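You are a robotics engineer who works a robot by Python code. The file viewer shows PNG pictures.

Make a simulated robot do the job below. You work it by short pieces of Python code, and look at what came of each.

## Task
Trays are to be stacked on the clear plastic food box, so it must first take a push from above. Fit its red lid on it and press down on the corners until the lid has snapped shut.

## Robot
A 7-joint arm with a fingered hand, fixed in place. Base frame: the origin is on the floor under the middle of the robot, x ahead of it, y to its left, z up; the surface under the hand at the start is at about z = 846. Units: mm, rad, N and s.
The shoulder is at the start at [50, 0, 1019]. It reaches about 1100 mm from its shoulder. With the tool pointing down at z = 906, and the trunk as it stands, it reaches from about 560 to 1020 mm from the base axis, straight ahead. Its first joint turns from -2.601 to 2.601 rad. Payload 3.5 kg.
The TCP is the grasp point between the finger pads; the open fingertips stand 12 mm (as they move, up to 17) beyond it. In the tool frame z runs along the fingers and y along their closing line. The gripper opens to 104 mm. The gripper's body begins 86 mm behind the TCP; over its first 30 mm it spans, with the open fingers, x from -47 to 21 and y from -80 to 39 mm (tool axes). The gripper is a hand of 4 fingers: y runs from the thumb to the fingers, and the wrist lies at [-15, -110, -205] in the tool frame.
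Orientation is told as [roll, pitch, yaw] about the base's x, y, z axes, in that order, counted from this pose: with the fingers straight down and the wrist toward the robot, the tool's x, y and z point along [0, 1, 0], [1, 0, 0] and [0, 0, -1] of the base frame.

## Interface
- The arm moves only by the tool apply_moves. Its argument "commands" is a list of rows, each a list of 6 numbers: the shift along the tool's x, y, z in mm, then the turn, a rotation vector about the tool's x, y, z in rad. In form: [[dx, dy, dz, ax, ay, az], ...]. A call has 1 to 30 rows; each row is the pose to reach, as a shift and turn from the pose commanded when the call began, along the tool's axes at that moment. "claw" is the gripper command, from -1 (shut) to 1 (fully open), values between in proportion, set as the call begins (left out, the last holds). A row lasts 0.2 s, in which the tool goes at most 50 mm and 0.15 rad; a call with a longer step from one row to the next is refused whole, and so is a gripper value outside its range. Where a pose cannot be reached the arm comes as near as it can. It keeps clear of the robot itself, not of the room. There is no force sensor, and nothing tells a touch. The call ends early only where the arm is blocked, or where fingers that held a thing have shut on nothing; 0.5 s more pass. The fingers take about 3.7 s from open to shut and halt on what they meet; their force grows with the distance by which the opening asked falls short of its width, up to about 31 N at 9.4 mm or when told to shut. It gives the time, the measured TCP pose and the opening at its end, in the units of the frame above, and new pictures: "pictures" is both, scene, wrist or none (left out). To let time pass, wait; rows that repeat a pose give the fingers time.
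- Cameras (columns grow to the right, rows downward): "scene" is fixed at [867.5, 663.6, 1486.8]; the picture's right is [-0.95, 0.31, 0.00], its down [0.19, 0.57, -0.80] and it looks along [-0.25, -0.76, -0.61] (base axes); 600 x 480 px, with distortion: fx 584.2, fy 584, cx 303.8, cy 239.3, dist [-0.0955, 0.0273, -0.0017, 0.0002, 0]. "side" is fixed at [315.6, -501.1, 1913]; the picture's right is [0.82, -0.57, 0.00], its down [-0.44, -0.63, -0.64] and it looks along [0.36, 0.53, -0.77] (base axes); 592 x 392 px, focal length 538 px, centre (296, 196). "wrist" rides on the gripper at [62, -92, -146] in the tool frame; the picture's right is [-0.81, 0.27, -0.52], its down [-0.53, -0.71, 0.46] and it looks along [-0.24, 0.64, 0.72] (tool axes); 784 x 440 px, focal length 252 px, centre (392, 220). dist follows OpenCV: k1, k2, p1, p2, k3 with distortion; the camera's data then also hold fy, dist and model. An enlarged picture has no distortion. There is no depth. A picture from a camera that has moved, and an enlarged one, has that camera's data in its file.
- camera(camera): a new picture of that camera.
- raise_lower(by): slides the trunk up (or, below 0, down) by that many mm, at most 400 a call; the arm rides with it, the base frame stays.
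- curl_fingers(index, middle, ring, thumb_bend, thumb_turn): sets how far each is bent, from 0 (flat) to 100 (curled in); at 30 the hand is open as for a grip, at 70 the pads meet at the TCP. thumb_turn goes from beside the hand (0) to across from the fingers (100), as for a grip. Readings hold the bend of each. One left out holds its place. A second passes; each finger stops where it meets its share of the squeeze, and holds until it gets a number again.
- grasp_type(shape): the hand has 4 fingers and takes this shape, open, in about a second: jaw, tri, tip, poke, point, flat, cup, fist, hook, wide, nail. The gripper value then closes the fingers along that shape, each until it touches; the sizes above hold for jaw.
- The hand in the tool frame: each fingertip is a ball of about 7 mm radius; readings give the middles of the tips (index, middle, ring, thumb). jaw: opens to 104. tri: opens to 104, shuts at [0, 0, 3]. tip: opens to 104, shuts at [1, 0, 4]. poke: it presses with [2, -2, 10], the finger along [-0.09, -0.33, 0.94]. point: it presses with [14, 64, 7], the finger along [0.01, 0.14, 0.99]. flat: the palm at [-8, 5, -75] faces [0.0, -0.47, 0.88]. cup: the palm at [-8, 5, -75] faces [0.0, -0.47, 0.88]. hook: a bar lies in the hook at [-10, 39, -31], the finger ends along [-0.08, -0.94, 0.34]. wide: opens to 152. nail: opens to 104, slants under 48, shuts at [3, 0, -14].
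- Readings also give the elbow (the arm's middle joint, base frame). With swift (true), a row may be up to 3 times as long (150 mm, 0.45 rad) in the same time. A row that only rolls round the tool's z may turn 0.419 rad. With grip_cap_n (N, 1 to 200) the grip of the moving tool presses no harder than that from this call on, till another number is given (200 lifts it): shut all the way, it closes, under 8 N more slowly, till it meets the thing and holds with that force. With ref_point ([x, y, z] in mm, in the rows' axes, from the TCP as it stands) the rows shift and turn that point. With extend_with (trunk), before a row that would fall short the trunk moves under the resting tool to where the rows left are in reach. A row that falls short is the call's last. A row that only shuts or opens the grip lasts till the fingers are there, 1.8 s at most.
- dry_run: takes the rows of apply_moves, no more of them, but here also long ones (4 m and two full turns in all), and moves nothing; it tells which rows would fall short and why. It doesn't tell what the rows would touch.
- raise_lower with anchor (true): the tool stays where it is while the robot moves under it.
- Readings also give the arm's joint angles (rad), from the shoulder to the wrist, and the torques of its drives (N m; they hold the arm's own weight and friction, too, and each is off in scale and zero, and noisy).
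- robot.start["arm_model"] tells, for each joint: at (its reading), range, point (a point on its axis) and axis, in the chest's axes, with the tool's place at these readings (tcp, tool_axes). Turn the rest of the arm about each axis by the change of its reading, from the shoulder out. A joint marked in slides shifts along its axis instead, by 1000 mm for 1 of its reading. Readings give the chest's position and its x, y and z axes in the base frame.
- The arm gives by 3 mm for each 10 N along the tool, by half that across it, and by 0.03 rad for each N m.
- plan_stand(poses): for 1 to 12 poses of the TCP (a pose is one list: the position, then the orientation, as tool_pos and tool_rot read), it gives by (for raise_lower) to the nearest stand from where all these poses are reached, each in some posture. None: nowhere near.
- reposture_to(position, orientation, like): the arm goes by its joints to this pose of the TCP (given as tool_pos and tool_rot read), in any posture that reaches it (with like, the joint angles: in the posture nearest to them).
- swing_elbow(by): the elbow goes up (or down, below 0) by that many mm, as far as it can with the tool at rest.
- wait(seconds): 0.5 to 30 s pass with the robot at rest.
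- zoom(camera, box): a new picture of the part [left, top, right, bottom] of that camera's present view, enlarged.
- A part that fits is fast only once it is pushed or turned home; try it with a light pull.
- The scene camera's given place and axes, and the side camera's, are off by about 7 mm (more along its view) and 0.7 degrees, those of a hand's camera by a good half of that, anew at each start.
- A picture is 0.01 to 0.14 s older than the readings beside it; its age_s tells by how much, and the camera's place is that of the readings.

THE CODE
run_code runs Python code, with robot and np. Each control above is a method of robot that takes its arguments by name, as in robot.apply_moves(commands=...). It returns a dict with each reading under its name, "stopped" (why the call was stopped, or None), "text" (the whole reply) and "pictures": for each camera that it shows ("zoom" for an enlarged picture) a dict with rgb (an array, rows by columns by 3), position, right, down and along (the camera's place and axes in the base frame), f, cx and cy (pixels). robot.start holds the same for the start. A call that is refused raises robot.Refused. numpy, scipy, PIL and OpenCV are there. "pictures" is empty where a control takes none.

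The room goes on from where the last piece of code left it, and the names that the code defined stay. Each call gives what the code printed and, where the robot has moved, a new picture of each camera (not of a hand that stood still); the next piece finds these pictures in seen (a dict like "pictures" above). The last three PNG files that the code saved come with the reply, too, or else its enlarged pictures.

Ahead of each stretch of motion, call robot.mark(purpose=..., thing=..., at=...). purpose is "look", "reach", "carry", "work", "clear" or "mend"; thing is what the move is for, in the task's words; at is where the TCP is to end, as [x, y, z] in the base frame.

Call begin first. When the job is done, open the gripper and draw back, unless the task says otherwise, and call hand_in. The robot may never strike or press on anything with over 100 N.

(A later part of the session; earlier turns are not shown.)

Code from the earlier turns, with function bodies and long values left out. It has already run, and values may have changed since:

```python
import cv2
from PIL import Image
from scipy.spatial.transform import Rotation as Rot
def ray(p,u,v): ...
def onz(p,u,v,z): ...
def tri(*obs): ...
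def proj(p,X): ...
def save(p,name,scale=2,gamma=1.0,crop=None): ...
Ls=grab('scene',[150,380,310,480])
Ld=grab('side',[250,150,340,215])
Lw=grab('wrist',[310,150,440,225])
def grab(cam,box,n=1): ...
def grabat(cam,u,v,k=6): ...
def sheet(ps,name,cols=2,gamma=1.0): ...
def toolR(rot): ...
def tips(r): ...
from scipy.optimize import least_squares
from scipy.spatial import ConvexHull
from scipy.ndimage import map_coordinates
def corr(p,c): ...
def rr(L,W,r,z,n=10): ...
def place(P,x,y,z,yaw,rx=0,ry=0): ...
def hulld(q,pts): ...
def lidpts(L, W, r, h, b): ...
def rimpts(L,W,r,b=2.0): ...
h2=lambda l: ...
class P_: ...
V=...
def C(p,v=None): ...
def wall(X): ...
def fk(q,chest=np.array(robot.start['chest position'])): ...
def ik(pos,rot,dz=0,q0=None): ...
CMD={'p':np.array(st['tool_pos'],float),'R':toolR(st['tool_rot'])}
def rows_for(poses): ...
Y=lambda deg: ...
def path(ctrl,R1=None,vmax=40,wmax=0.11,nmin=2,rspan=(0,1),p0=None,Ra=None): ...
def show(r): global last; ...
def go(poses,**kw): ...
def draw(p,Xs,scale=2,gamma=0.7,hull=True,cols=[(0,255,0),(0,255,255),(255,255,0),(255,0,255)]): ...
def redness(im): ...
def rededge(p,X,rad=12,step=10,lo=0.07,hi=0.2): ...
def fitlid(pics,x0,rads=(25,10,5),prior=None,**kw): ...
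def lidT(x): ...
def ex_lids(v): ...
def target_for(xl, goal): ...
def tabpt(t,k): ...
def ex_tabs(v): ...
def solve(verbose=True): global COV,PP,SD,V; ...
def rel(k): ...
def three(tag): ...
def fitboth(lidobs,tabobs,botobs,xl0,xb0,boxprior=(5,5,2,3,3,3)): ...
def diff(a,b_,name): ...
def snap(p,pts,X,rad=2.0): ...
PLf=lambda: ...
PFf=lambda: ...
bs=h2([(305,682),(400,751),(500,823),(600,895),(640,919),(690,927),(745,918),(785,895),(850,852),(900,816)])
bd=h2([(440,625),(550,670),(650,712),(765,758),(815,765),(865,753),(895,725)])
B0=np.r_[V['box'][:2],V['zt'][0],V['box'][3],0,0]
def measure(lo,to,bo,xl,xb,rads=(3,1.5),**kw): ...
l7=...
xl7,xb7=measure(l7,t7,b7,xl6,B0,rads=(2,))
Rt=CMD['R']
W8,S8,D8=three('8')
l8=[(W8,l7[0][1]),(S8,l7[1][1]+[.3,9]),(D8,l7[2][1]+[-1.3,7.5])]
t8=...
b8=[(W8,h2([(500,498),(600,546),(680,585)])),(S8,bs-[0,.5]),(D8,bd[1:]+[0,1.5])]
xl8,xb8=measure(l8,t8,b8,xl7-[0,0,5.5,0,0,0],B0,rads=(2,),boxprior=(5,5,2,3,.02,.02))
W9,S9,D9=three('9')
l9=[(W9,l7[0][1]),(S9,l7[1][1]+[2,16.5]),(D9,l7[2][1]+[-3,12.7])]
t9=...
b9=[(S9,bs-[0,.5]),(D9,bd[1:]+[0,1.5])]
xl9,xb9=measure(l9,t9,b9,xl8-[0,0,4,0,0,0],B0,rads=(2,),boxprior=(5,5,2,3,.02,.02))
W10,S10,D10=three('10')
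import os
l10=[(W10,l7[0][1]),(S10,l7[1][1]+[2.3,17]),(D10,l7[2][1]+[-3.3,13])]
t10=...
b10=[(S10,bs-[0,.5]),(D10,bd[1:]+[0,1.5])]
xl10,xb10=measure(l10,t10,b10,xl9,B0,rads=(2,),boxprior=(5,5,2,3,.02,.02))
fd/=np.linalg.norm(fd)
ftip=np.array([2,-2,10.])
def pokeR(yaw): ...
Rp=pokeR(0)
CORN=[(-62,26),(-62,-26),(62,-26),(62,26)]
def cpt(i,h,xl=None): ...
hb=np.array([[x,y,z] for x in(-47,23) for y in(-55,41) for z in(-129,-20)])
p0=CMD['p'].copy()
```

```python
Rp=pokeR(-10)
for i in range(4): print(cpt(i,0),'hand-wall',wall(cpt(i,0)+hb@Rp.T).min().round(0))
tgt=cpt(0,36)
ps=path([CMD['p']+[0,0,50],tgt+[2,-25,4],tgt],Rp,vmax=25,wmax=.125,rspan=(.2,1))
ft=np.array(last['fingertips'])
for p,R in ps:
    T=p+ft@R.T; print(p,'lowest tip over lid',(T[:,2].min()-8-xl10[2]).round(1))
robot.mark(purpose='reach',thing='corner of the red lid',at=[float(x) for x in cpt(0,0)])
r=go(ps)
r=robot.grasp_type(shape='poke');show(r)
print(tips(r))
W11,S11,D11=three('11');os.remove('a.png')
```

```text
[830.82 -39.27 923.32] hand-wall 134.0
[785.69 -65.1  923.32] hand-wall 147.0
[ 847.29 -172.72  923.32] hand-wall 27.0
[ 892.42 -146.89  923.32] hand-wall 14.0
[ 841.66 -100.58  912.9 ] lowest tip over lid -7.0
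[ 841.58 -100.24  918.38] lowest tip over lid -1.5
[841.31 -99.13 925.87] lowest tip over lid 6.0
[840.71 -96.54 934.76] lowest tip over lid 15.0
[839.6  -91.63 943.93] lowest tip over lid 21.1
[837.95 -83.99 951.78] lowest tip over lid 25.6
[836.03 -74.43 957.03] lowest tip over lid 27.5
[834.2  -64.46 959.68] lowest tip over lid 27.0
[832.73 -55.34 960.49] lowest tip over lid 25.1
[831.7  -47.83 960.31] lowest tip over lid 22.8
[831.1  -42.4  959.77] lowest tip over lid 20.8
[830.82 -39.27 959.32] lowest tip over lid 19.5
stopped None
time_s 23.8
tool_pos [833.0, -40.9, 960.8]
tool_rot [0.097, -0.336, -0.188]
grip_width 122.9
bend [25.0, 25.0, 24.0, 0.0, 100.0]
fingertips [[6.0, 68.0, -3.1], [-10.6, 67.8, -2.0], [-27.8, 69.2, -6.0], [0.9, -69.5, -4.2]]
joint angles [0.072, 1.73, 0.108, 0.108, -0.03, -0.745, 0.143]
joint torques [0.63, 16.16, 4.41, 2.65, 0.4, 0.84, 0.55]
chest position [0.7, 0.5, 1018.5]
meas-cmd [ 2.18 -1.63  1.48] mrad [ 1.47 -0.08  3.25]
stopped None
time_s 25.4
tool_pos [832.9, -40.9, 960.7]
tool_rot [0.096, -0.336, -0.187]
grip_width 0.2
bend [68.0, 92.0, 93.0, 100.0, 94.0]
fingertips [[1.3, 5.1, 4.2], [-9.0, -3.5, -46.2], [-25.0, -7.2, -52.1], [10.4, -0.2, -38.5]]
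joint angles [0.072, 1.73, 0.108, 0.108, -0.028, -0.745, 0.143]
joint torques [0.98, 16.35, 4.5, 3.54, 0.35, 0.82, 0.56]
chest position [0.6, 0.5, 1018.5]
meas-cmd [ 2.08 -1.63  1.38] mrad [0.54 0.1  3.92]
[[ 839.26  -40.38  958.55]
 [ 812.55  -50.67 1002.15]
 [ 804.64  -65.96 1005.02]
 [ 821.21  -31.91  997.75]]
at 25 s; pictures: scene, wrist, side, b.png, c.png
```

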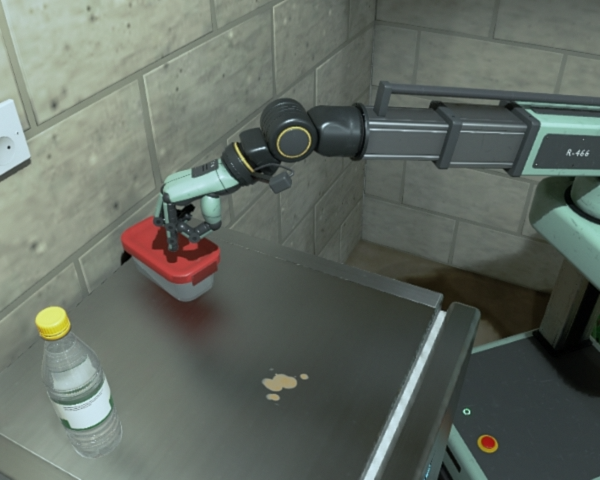

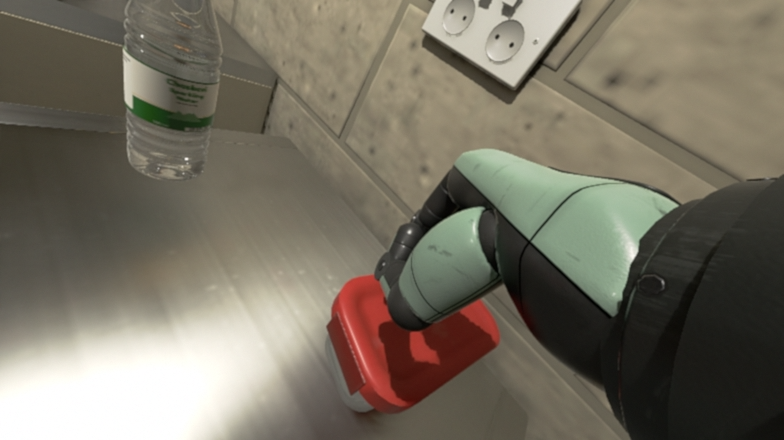

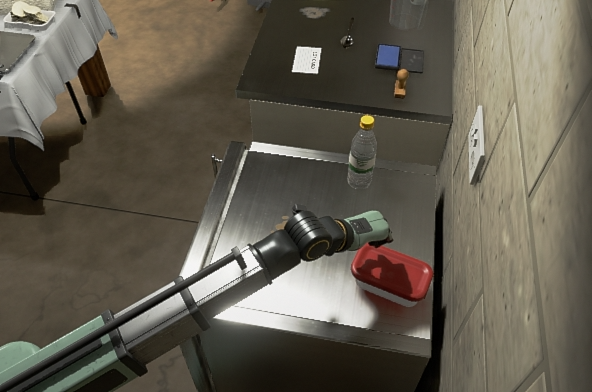

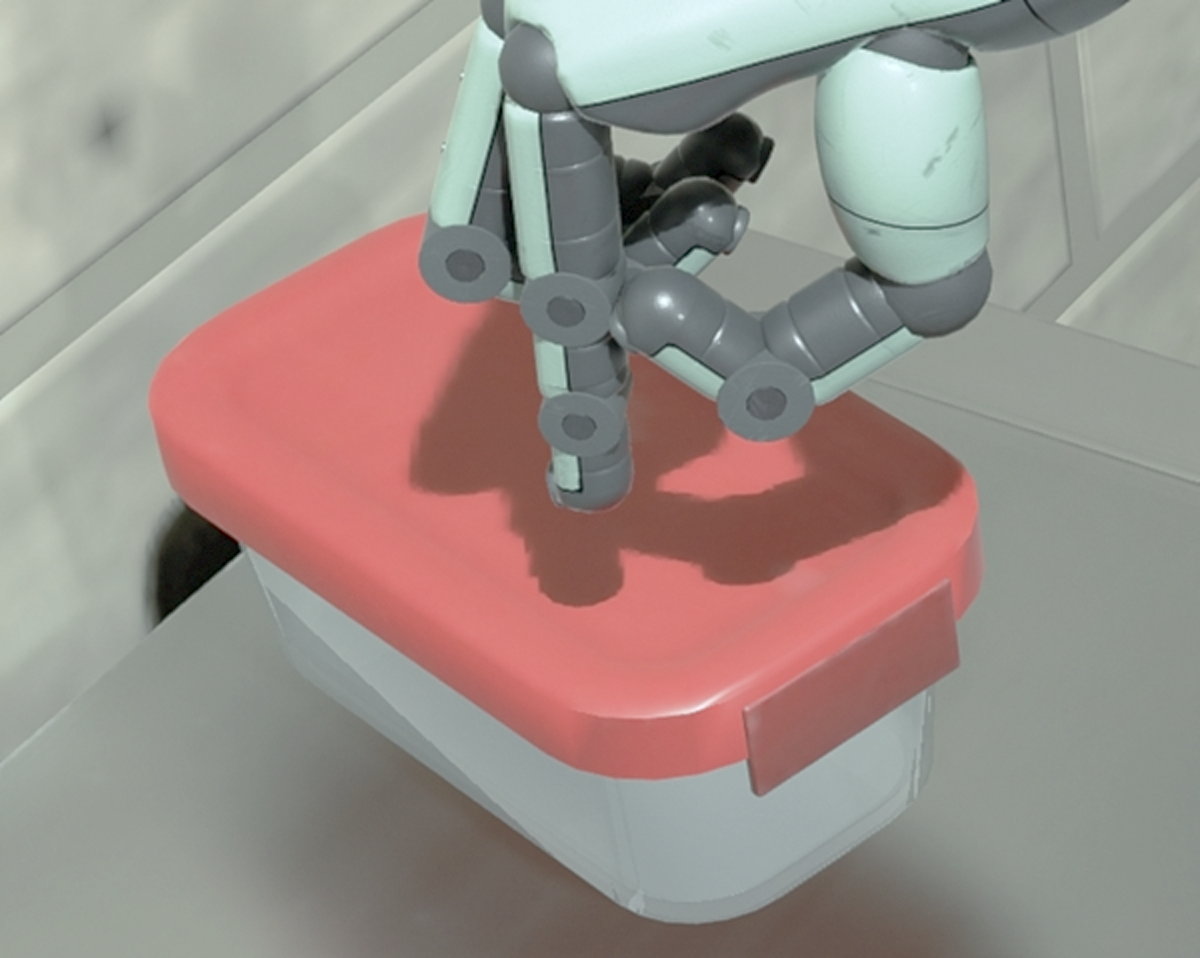

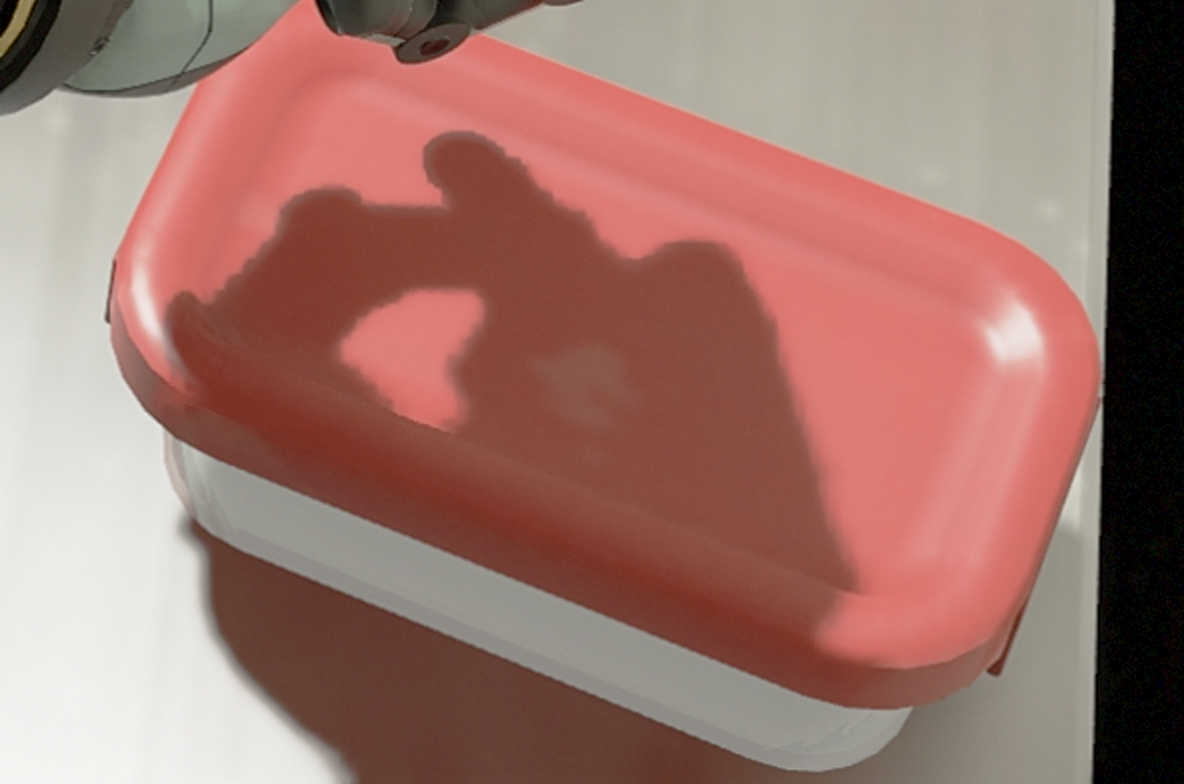

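```python
def autopts(p,xl,rad,step=9):
    X=place(PLf(),*xl);c_=C(p);q=proj(c_,X);q=q[ConvexHull(q).vertices];q=np.vstack([q,q[:1]]);c=q.mean(0)
    s=np.r_[0,np.cumsum(np.linalg.norm(np.diff(q,axis=0),axis=1))]
    pts=np.array([[np.interp(t,s,q[:,0]),np.interp(t,s,q[:,1])] for t in np.arange(0,s[-1],step)])
    t=V['tabdim']
    for sx in (-1,1):
        T=place(np.array([[sx*x,y,z] for x in (t[0]-2,t[0]) for y in (-t[1],t[1]) for z in (t[2],t[3])]),*xl)
        pts=pts[hulld(proj(c_,T),pts)>3]
    H,W=p['rgb'].shape[:2];pts=pts[(pts.min(1)>8)&(pts[:,0]<W-9)&(pts[:,1]<H-9)]
    sp=snap(p,pts,X,rad);ok=np.linalg.norm(sp-pts,axis=1)>0
    Rm=redness(cv2.GaussianBlur(p['rgb'].astype(np.float32),(0,0),.7));h=ConvexHull(proj(c_,X))
    n=np.array([h.equations[np.argmax(h.equations[:,:2]@a+h.equations[:,2]),:2] for a in pts])
    ri=map_coordinates(Rm,(sp-3*n)[:,::-1].T,order=1);ro=map_coordinates(Rm,(sp+3*n)[:,::-1].T,order=1)
    return sp[ok&(ri>0.13)&(ro<0.08)]
def autofit(pics,xl,rads=(9,4,2),quiet=False):
    x=np.array(xl,float);P=PLf();Cs=[C(p) for p in pics]
    for rad in rads:
        E=[autopts(p,x,rad) for p in pics]
        s=least_squares(lambda y:np.concatenate([hulld(proj(c,place(P,*y)),e) for c,e in zip(Cs,E) if len(e)]),x,loss='soft_l1',f_scale=.7);x=s.x
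    sd=np.sqrt(np.diag(np.linalg.pinv(s.jac.T@s.jac)))*.5
    cz=place(np.array([[np.sign(a)*74,np.sign(b_)*38,0] for a,b_ in CORN]),*x)[:,2]-V['box'][2]
    print('lid',x,'+-',sd,'n',[len(e) for e in E],'rms',np.sqrt(np.mean(s.fun**2)).round(2),'\n corner heights over rim',cz)
    return x
xl11=autofit([S11,D11],xl10)
_=autofit([S10,D10],xl10)
F1=grabat('side',380,240);F2=grabat('wrist',390,270)
out=[]
for p in (S11,F1,F2):
    im=(255*(p['rgb']/255.)**.6).astype(np.uint8).copy();X=tips(last)[0];q=proj(C(p),X)[0]
    cv2.circle(im,(int(round(q[0])),int(round(q[1]))),int(7*p['f']/((X-p['position'])@p['along'])),(0,255,0),1);out.append(im)
sheet(out,'a.png')
```

```text
lid [ 840.51 -104.23  913.64  -60.15   -0.12   -0.03] +- [0.04 0.05 0.04 0.04 0.06 0.04] n [71, 70] rms 0.46 
 corner heights over rim [7.37 7.53 7.6  7.44]
lid [ 840.86 -103.37  913.55  -60.34   -0.19    0.23] +- [0.05 0.07 0.06 0.06 0.08 0.06] n [50, 41] rms 0.53 
 corner heights over rim [7.56 7.81 7.22 6.97]
at 25 s; pictures: a.png
```

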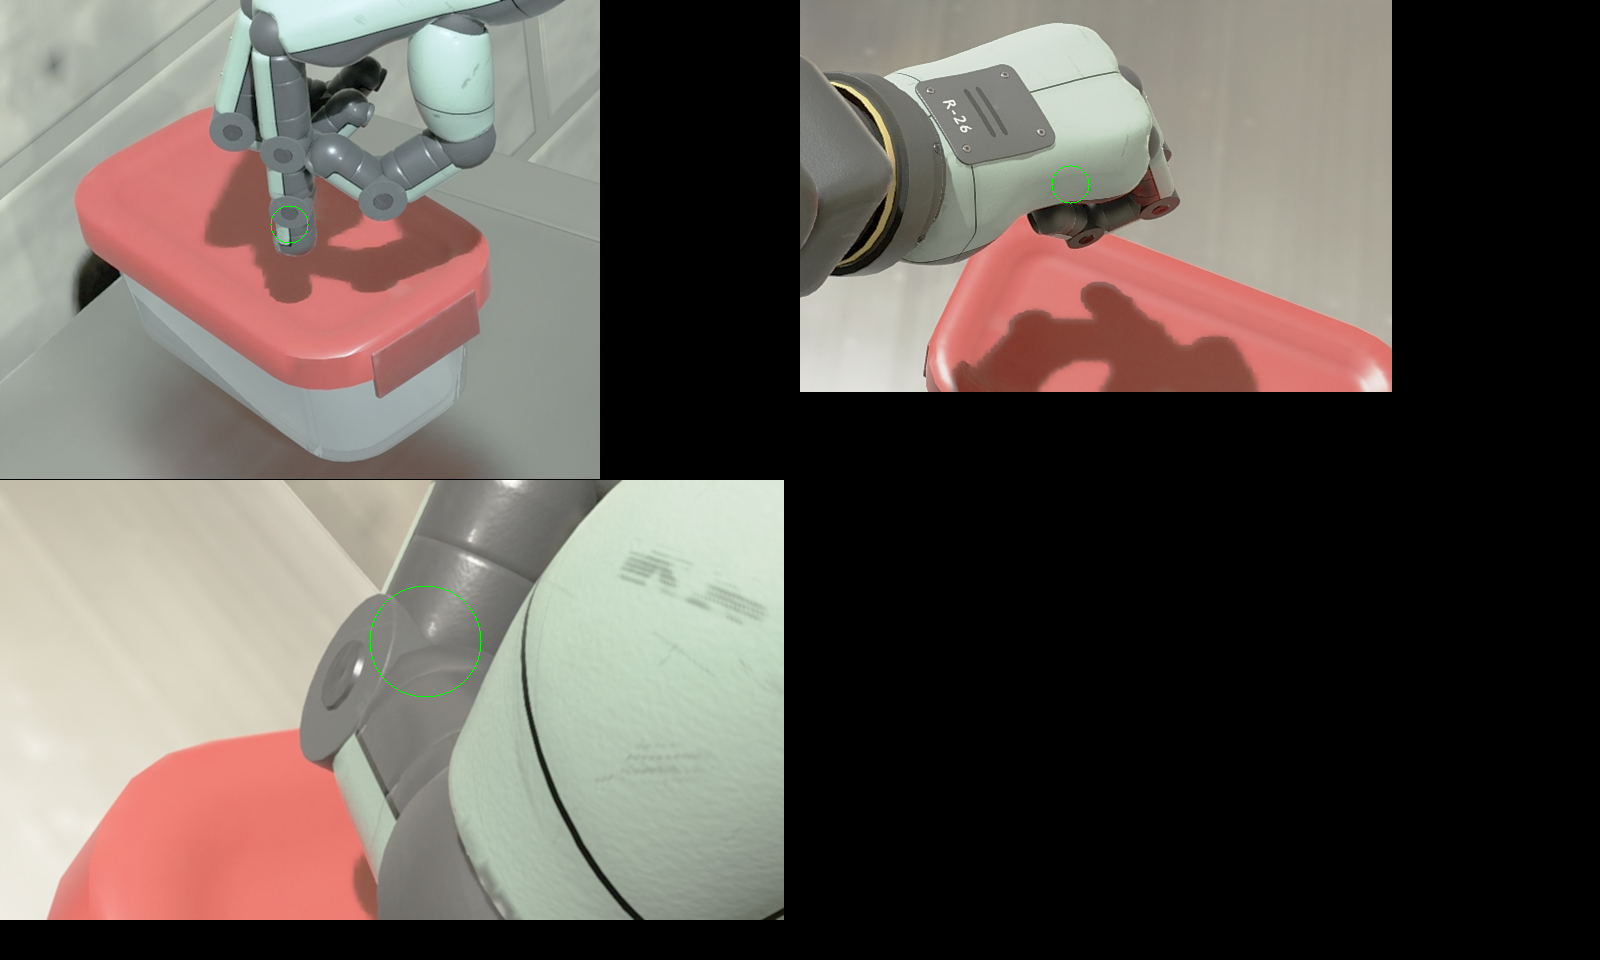

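```python
CORN=[(-62,25),(-62,-25),(62,-25),(62,25)]
OFF=np.array([5.0,-0.4,-10.0])
def cpt(i,h,xl): return place(np.array([[*CORN[i],0.]]),xl[0],xl[1],xl11[2]+h,xl[3])[0]-OFF
def force(r):
    ext=r['joint angles'][2];free=15.9+(ext-0.108)/(0.169-0.108)*(19.4-15.9)
    return (free-r['joint torques'][1])/(np.hypot(r['tool_pos'][0]-50,r['tool_pos'][1])/1000)
def two(xl,keep=True):
    S_=grab('scene',[110,190,240,305]);D=grab('side',[340,238,442,310])
    x=autofit([S_,D],xl)
    if keep:
        X=place(PLf(),*x)
        Image.fromarray(draw(S_,[X],gamma=.6)).save('b.png');Image.fromarray(draw(D,[X],gamma=.6)).save('c.png')
    return x,S_,D
xl=xl11
ps=path([cpt(0,18,xl),cpt(0,3,xl)],Rp,vmax=12)+[(cpt(0,h,xl),Rp) for h in (-1,-5,-8,-11)]
robot.mark(purpose='work',thing='first corner of the red lid',at=[float(x) for x in ps[-1][0]])
r=go(ps);print('F',force(r),tips(r)[0])
xl,S12,D12=two(xl)
```

```text
stopped None
time_s 27.3
tool_pos [824.6, -37.6, 925.3]
tool_rot [0.103, -0.351, -0.191]
grip_width 0.2
bend [70.0, 93.0, 95.0, 100.0, 100.0]
fingertips [[2.2, -0.1, 2.8], [-8.8, -3.9, -46.5], [-24.0, -6.8, -54.3], [6.3, -3.2, -41.1]]
joint angles [0.07, 1.669, 0.103, 0.103, -0.031, -0.67, 0.152]
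joint torques [1.18, -2.52, -0.43, -0.68, -0.24, -3.44, 0.09]
chest position [-2.5, 1.3, 1017.9]
meas-cmd [-1.73  0.01 12.66] mrad [  4.17 -15.88   2.29]
F 23.382119015441486 [825.84 -35.32 922.86]
lid [ 840.5  -103.58  914.16  -60.1    -0.41   -0.6 ] +- [0.04 0.06 0.05 0.05 0.07 0.04] n [63, 56] rms 0.47 
 corner heights over rim [6.96 7.51 9.04 8.5 ]
at 27 s; pictures: scene, wrist, side, b.png, c.png
```

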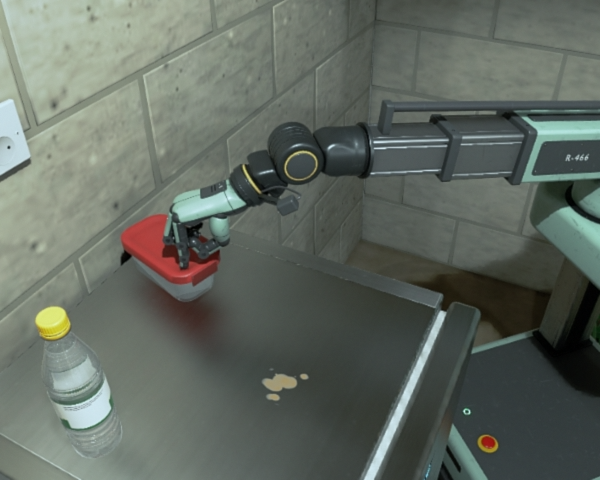

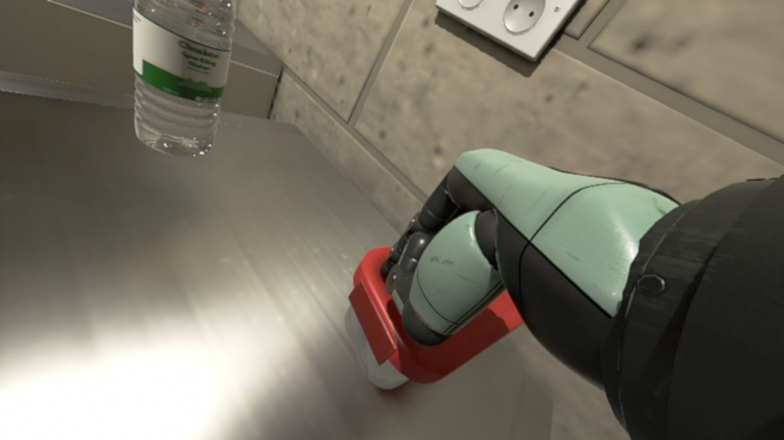

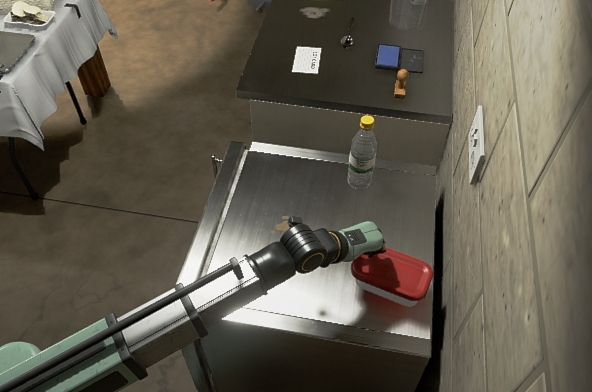

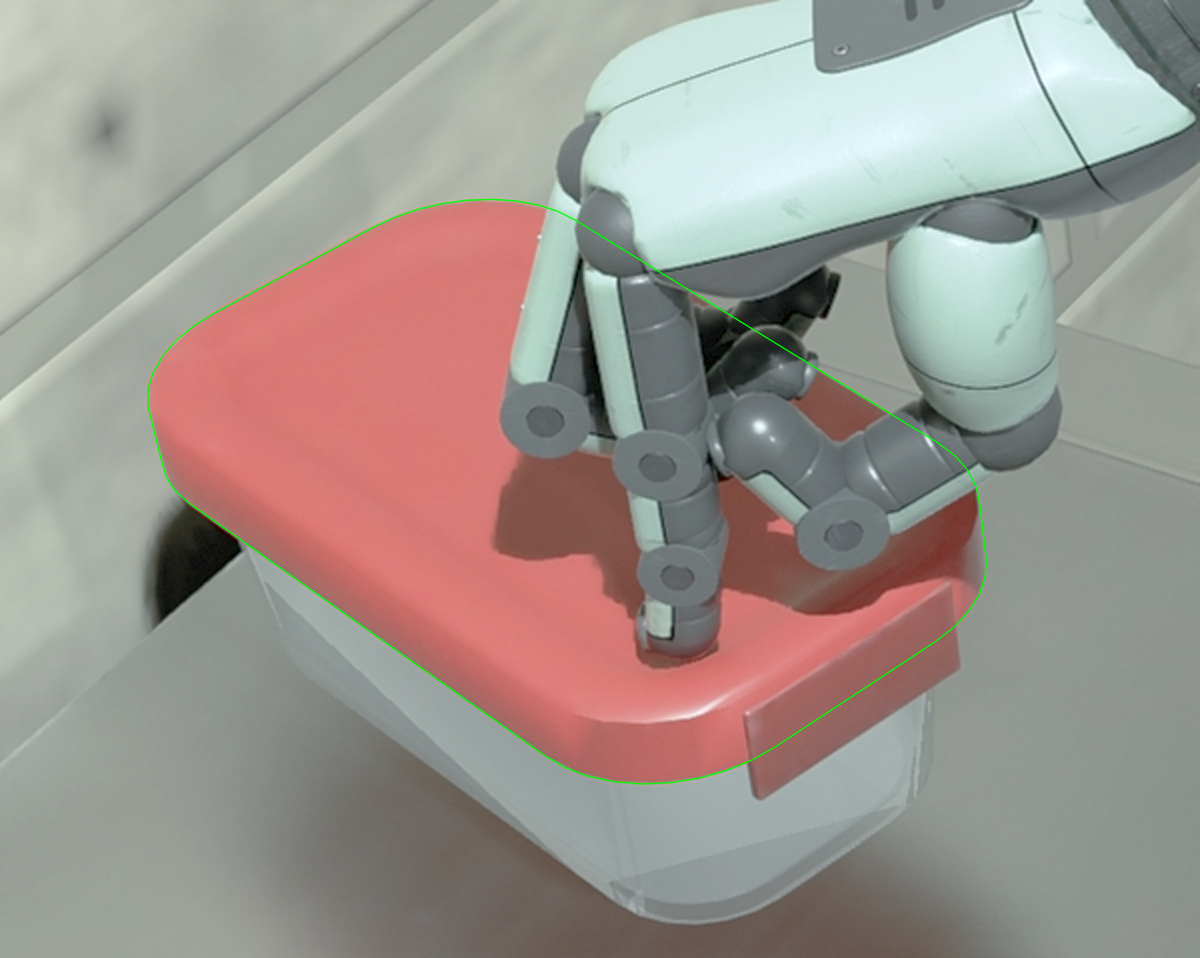

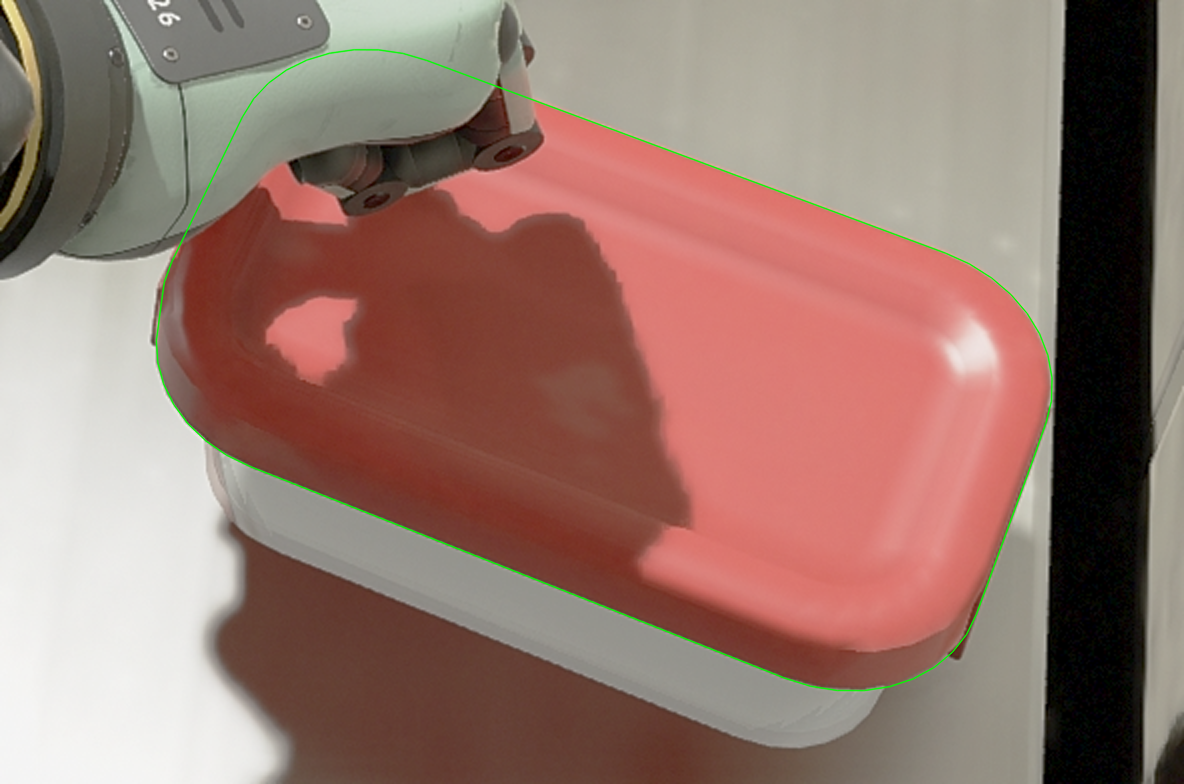

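```python
D12b=grab('side',[342,243,440,308])
diff(S11,S12,'a.png');diff(D11,D12b,'b.png')
def boxfit(S_,D,xl,xb):
    bo=[(S_,bs-[0,1.5]),(D,h2([(215,537),(300,574),(400,615),(550,677),(650,718),(765,764),(815,771),(865,758),(895,730)]))]
    for rad in (2,1.5): bo=[(p,snap(p,q,place(PFf(),*xb),rad)) for p,q in bo]
    return fitboth([(p,autopts(p,xl,2)) for p in (S_,D)],[],bo,xl,xb)
_,xb11=boxfit(S11,D11,xl11,xb10);_,xb12=boxfit(S12,D12b,xl,xb10)
os.remove('c.png')
```

```text
lid [ 840.52 -104.22  913.64  -60.16   -0.12   -0.03] +- [0.06 0.09 0.07 0.07 0.11 0.06]
box [ 840.95 -104.22  846.75  -60.21   -0.     -0.  ] +- [0.47 0.23 0.21 0.2  1.07 0.26] rms 0.43
lid in box [-0.22 -0.37  7.52] rpy [-0.12 -0.02  0.05]
lid [ 840.48 -103.53  914.19  -60.08   -0.39   -0.61] +- [0.08 0.1  0.08 0.08 0.12 0.07]
box [ 840.9  -104.14  847.23  -60.31   -0.1    -0.38] +- [0.46 0.22 0.21 0.21 0.97 0.31] rms 0.47
lid in box [-0.3  -0.19  7.58] rpy [-0.28 -0.23  0.23]
at 27 s; pictures: a.png, b.png
```

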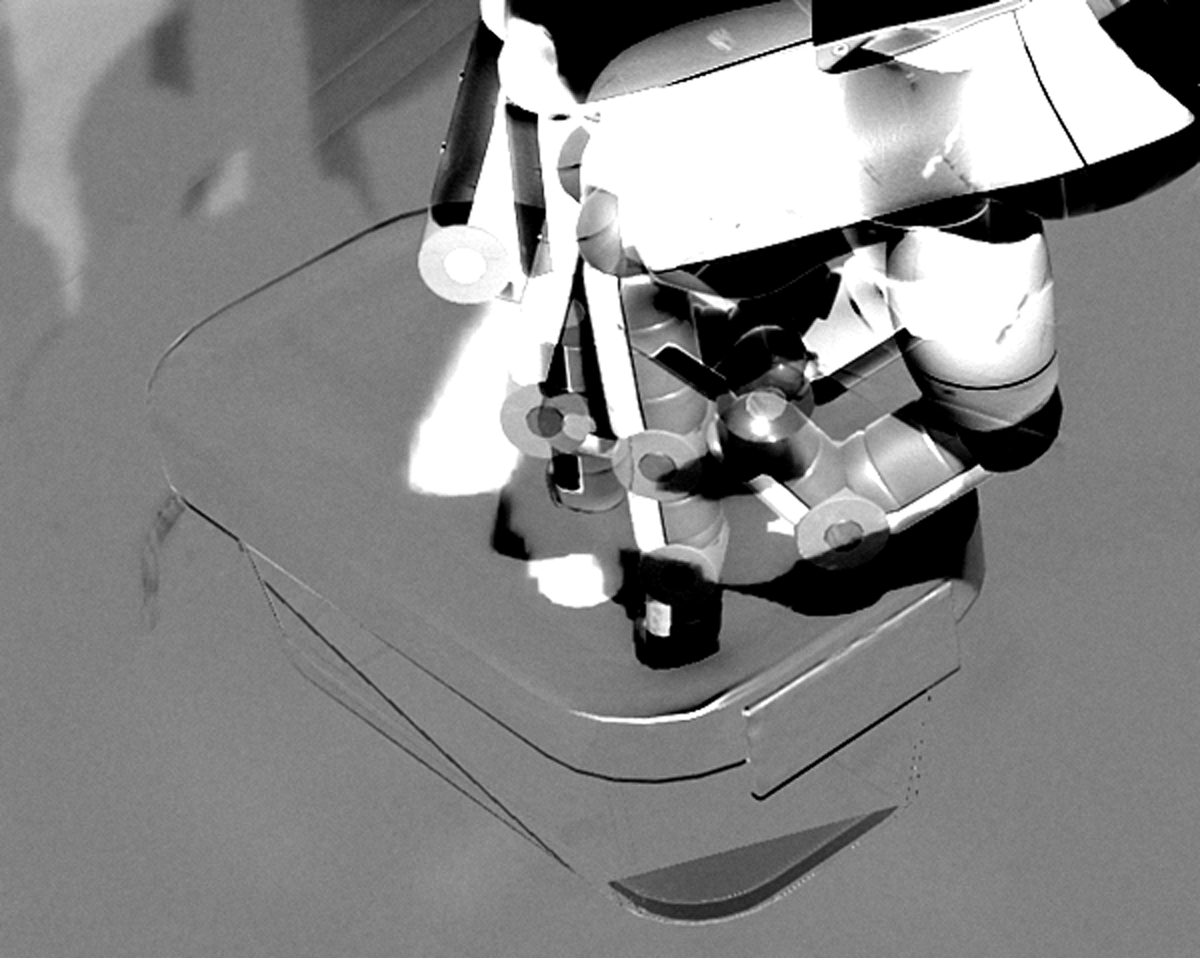

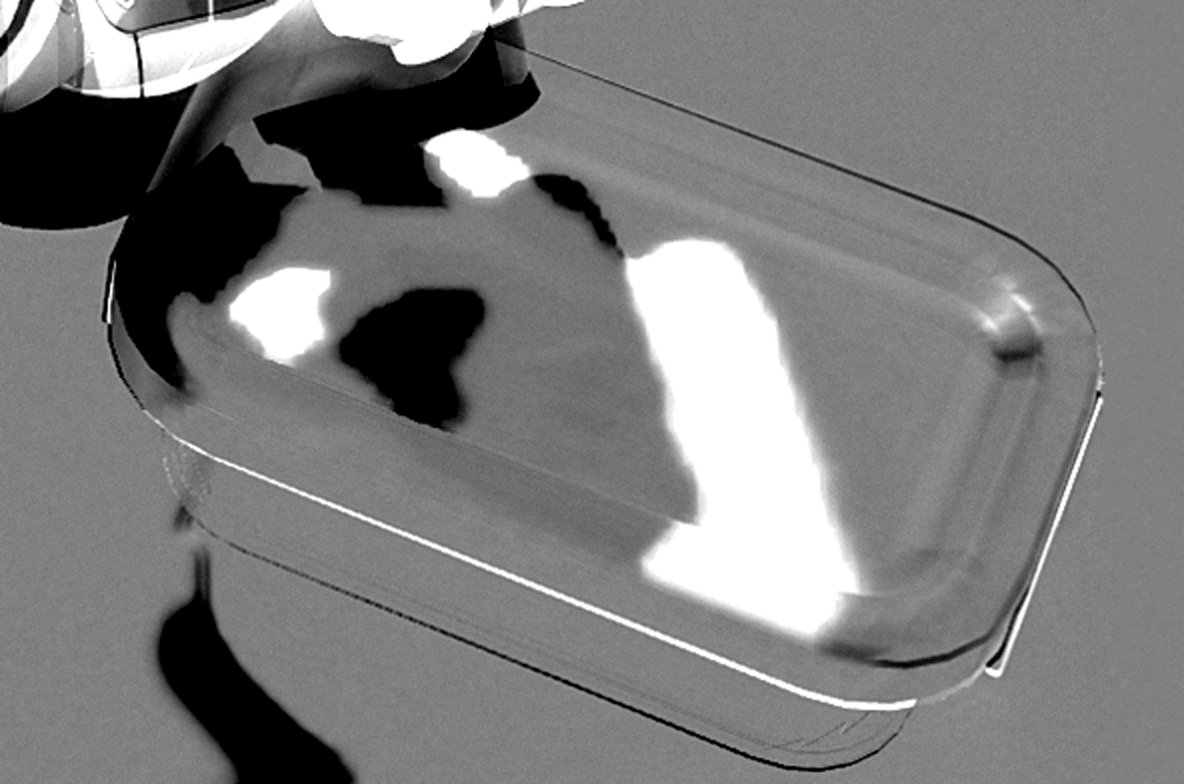

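```python
Rb=Rot.from_euler('z',xl[3],degrees=True)
p0=CMD['p'].copy();sh=Rb.apply([1.8,-0.2,0])
robot.mark(purpose='work',thing='first corner of the red lid',at=[float(x) for x in p0+sh+[0,0,-7]])
r=go([(p0+sh*a+[0,0,-z],Rp) for a,z in ((.5,2),(.8,4.5),(1,7))]);print('F',force(r),tips(r)[0])
def two(xl,keep=True):
    S_=grab('scene',[110,190,240,305]);D=grab('side',[342,243,440,308])
    x=autofit([S_,D],xl)
    if keep:
        X=place(PLf(),*x);X0=place(PLf(),*xl11)
        Image.fromarray(draw(S_,[X,X0],gamma=.6)).save('b.png');Image.fromarray(draw(D,[X,X0],gamma=.6)).save('c.png')
    return x,S_,D
xl,S13,D13=two(xl);_,xb=boxfit(S13,D13,xl,xb11)
```

```text
stopped None
time_s 28.5
tool_pos [824.2, -38.1, 924.8]
tool_rot [0.109, -0.361, -0.189]
grip_width 0.2
bend [70.0, 93.0, 95.0, 100.0, 100.0]
fingertips [[1.6, 1.1, 2.9], [-8.8, -3.9, -46.5], [-24.0, -6.8, -54.3], [6.3, -3.2, -41.1]]
joint angles [0.072, 1.663, 0.101, 0.101, -0.023, -0.654, 0.147]
joint torques [2.85, -13.14, -0.38, -0.88, -0.79, -5.87, -0.26]
chest position [-3.5, -0.5, 1018.6]
meas-cmd [-2.85  1.17 19.16] mrad [  7.82 -26.76   6.37]
F 36.94619594503386 [826.51 -36.6  922.65]
lid [ 840.75 -104.44  913.76  -60.27   -0.45   -0.35] +- [0.04 0.06 0.04 0.04 0.06 0.04] n [62, 62] rms 0.44 
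 corner heights over rim [6.85 7.45 8.34 7.74]
lid [ 840.75 -104.44  913.75  -60.28   -0.44   -0.35] +- [0.08 0.1  0.08 0.08 0.11 0.07]
box [ 840.76 -104.46  846.94  -60.44   -0.26   -0.02] +- [0.41 0.27 0.21 0.21 0.67 0.35] rms 0.43
lid in box [ 0.01 -0.3   7.43] rpy [-0.18 -0.33  0.16]
at 28 s; pictures: scene, wrist, side, b.png, c.png
```

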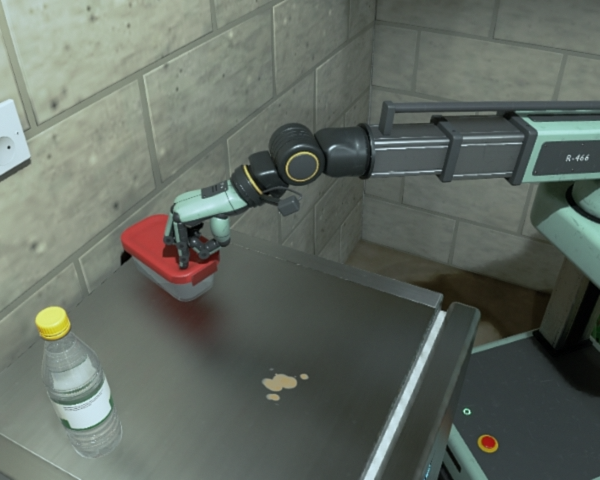

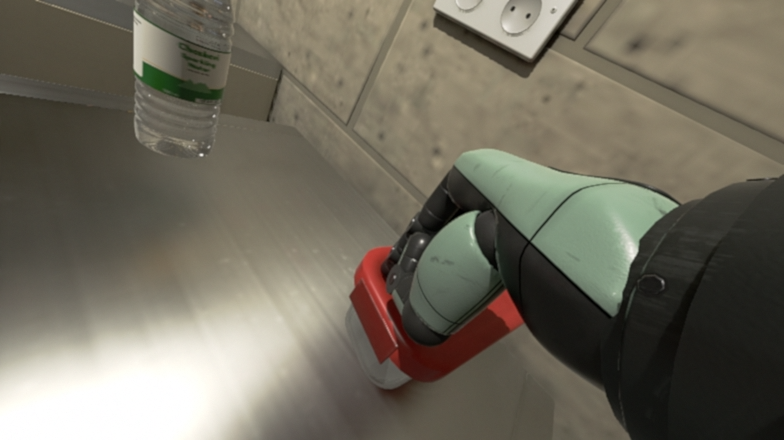

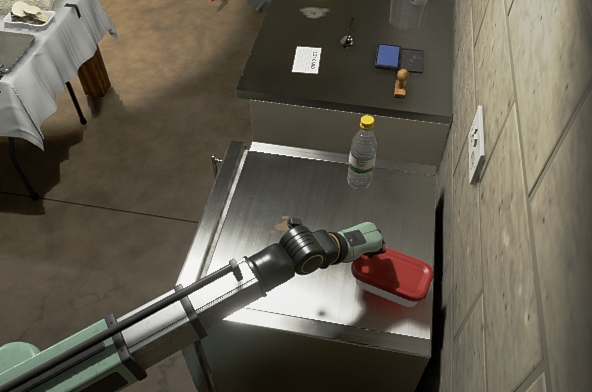

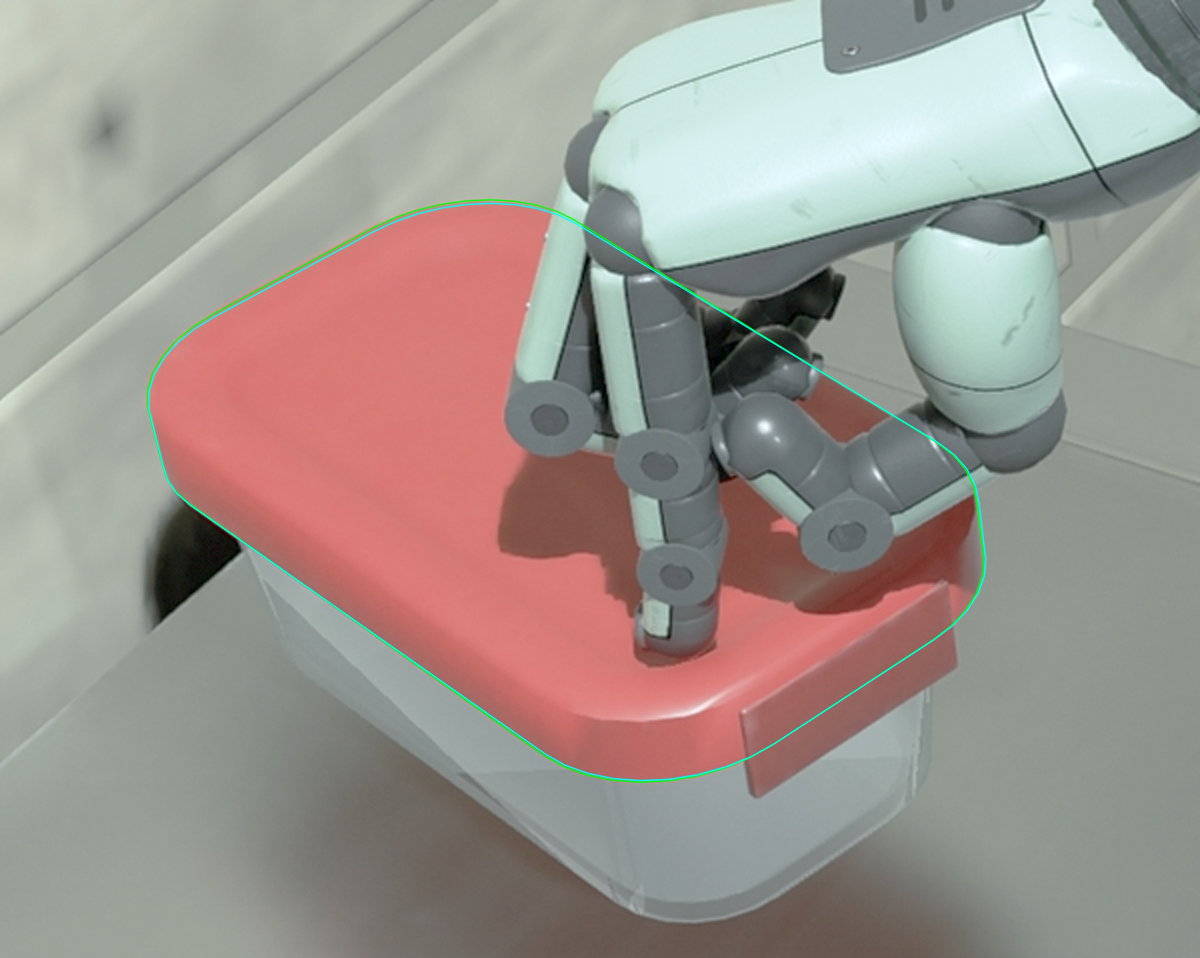

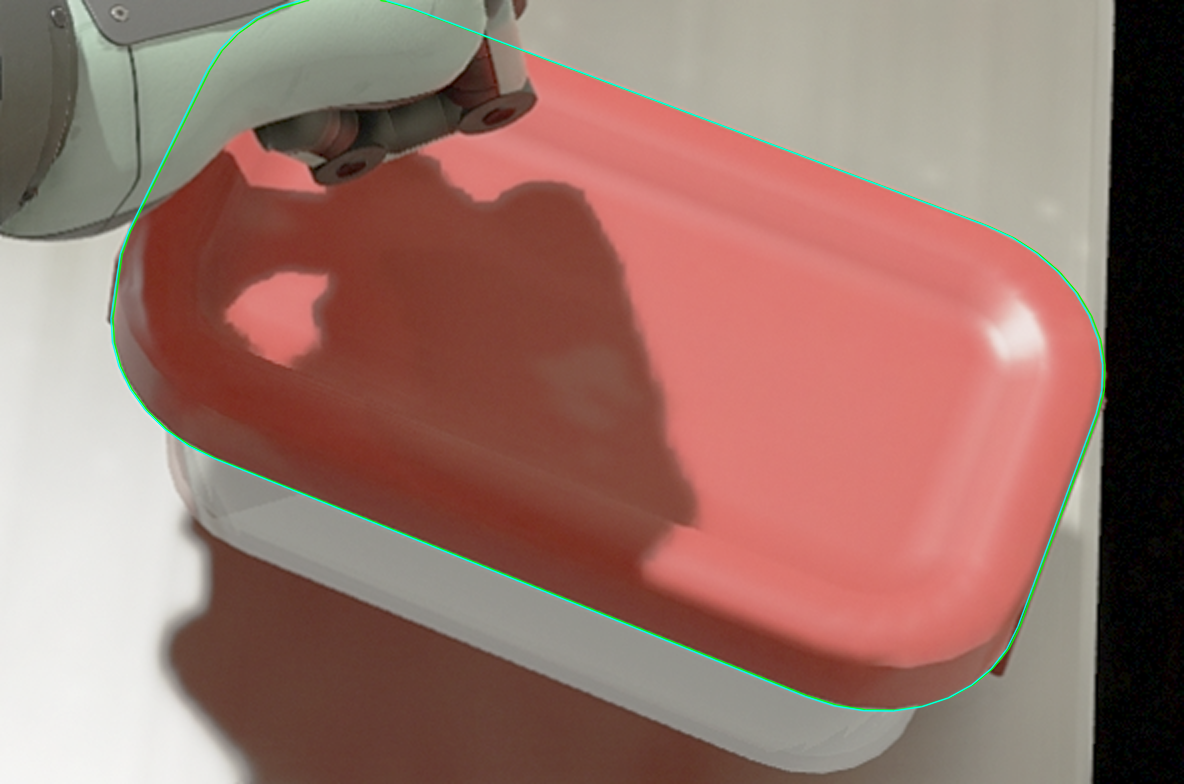

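```python
def inlid(X,xl):
    p,R=lidT(xl);return R.T@(np.array(X)-p)
X,e=tri((C(Ls),478,364),(C(Ld),149,191),(C(Lw),260,231));print('small smudge',inlid(X,np.r_[V['lid'],0,0]),e)
X,e=tri((C(Ls),317,264),(C(Ld),292,227),(C(Lw),411,238));print('big smudge',inlid(X,np.r_[V['lid'],0,0]),e)
for z in (917,919,921): print(z,inlid(onz(C(S13),338.5,312,z),xl))
print('reading',inlid(tips(last)[0],xl))
Fz=grabat('scene',186,265);Fw=grab('wrist',[300,235,480,395]);Fw['pose']='x'
save(Fz,'a.png',2,.7);save(Fw,'b.png',2,.6);os.remove('c.png')
```

```text
small smudge [-63.37  -4.95  -3.24] [0.3, 0.4, 0.3]
big smudge [  0.56 -12.84  -3.17] [0.8, 0.8, 0.5]
917 [-64.95  22.01   3.81]
919 [-67.    23.34   5.83]
921 [-69.05  24.67   7.86]
reading [-65.91  21.2    9.47]
at 28 s; pictures: a.png, b.png
```

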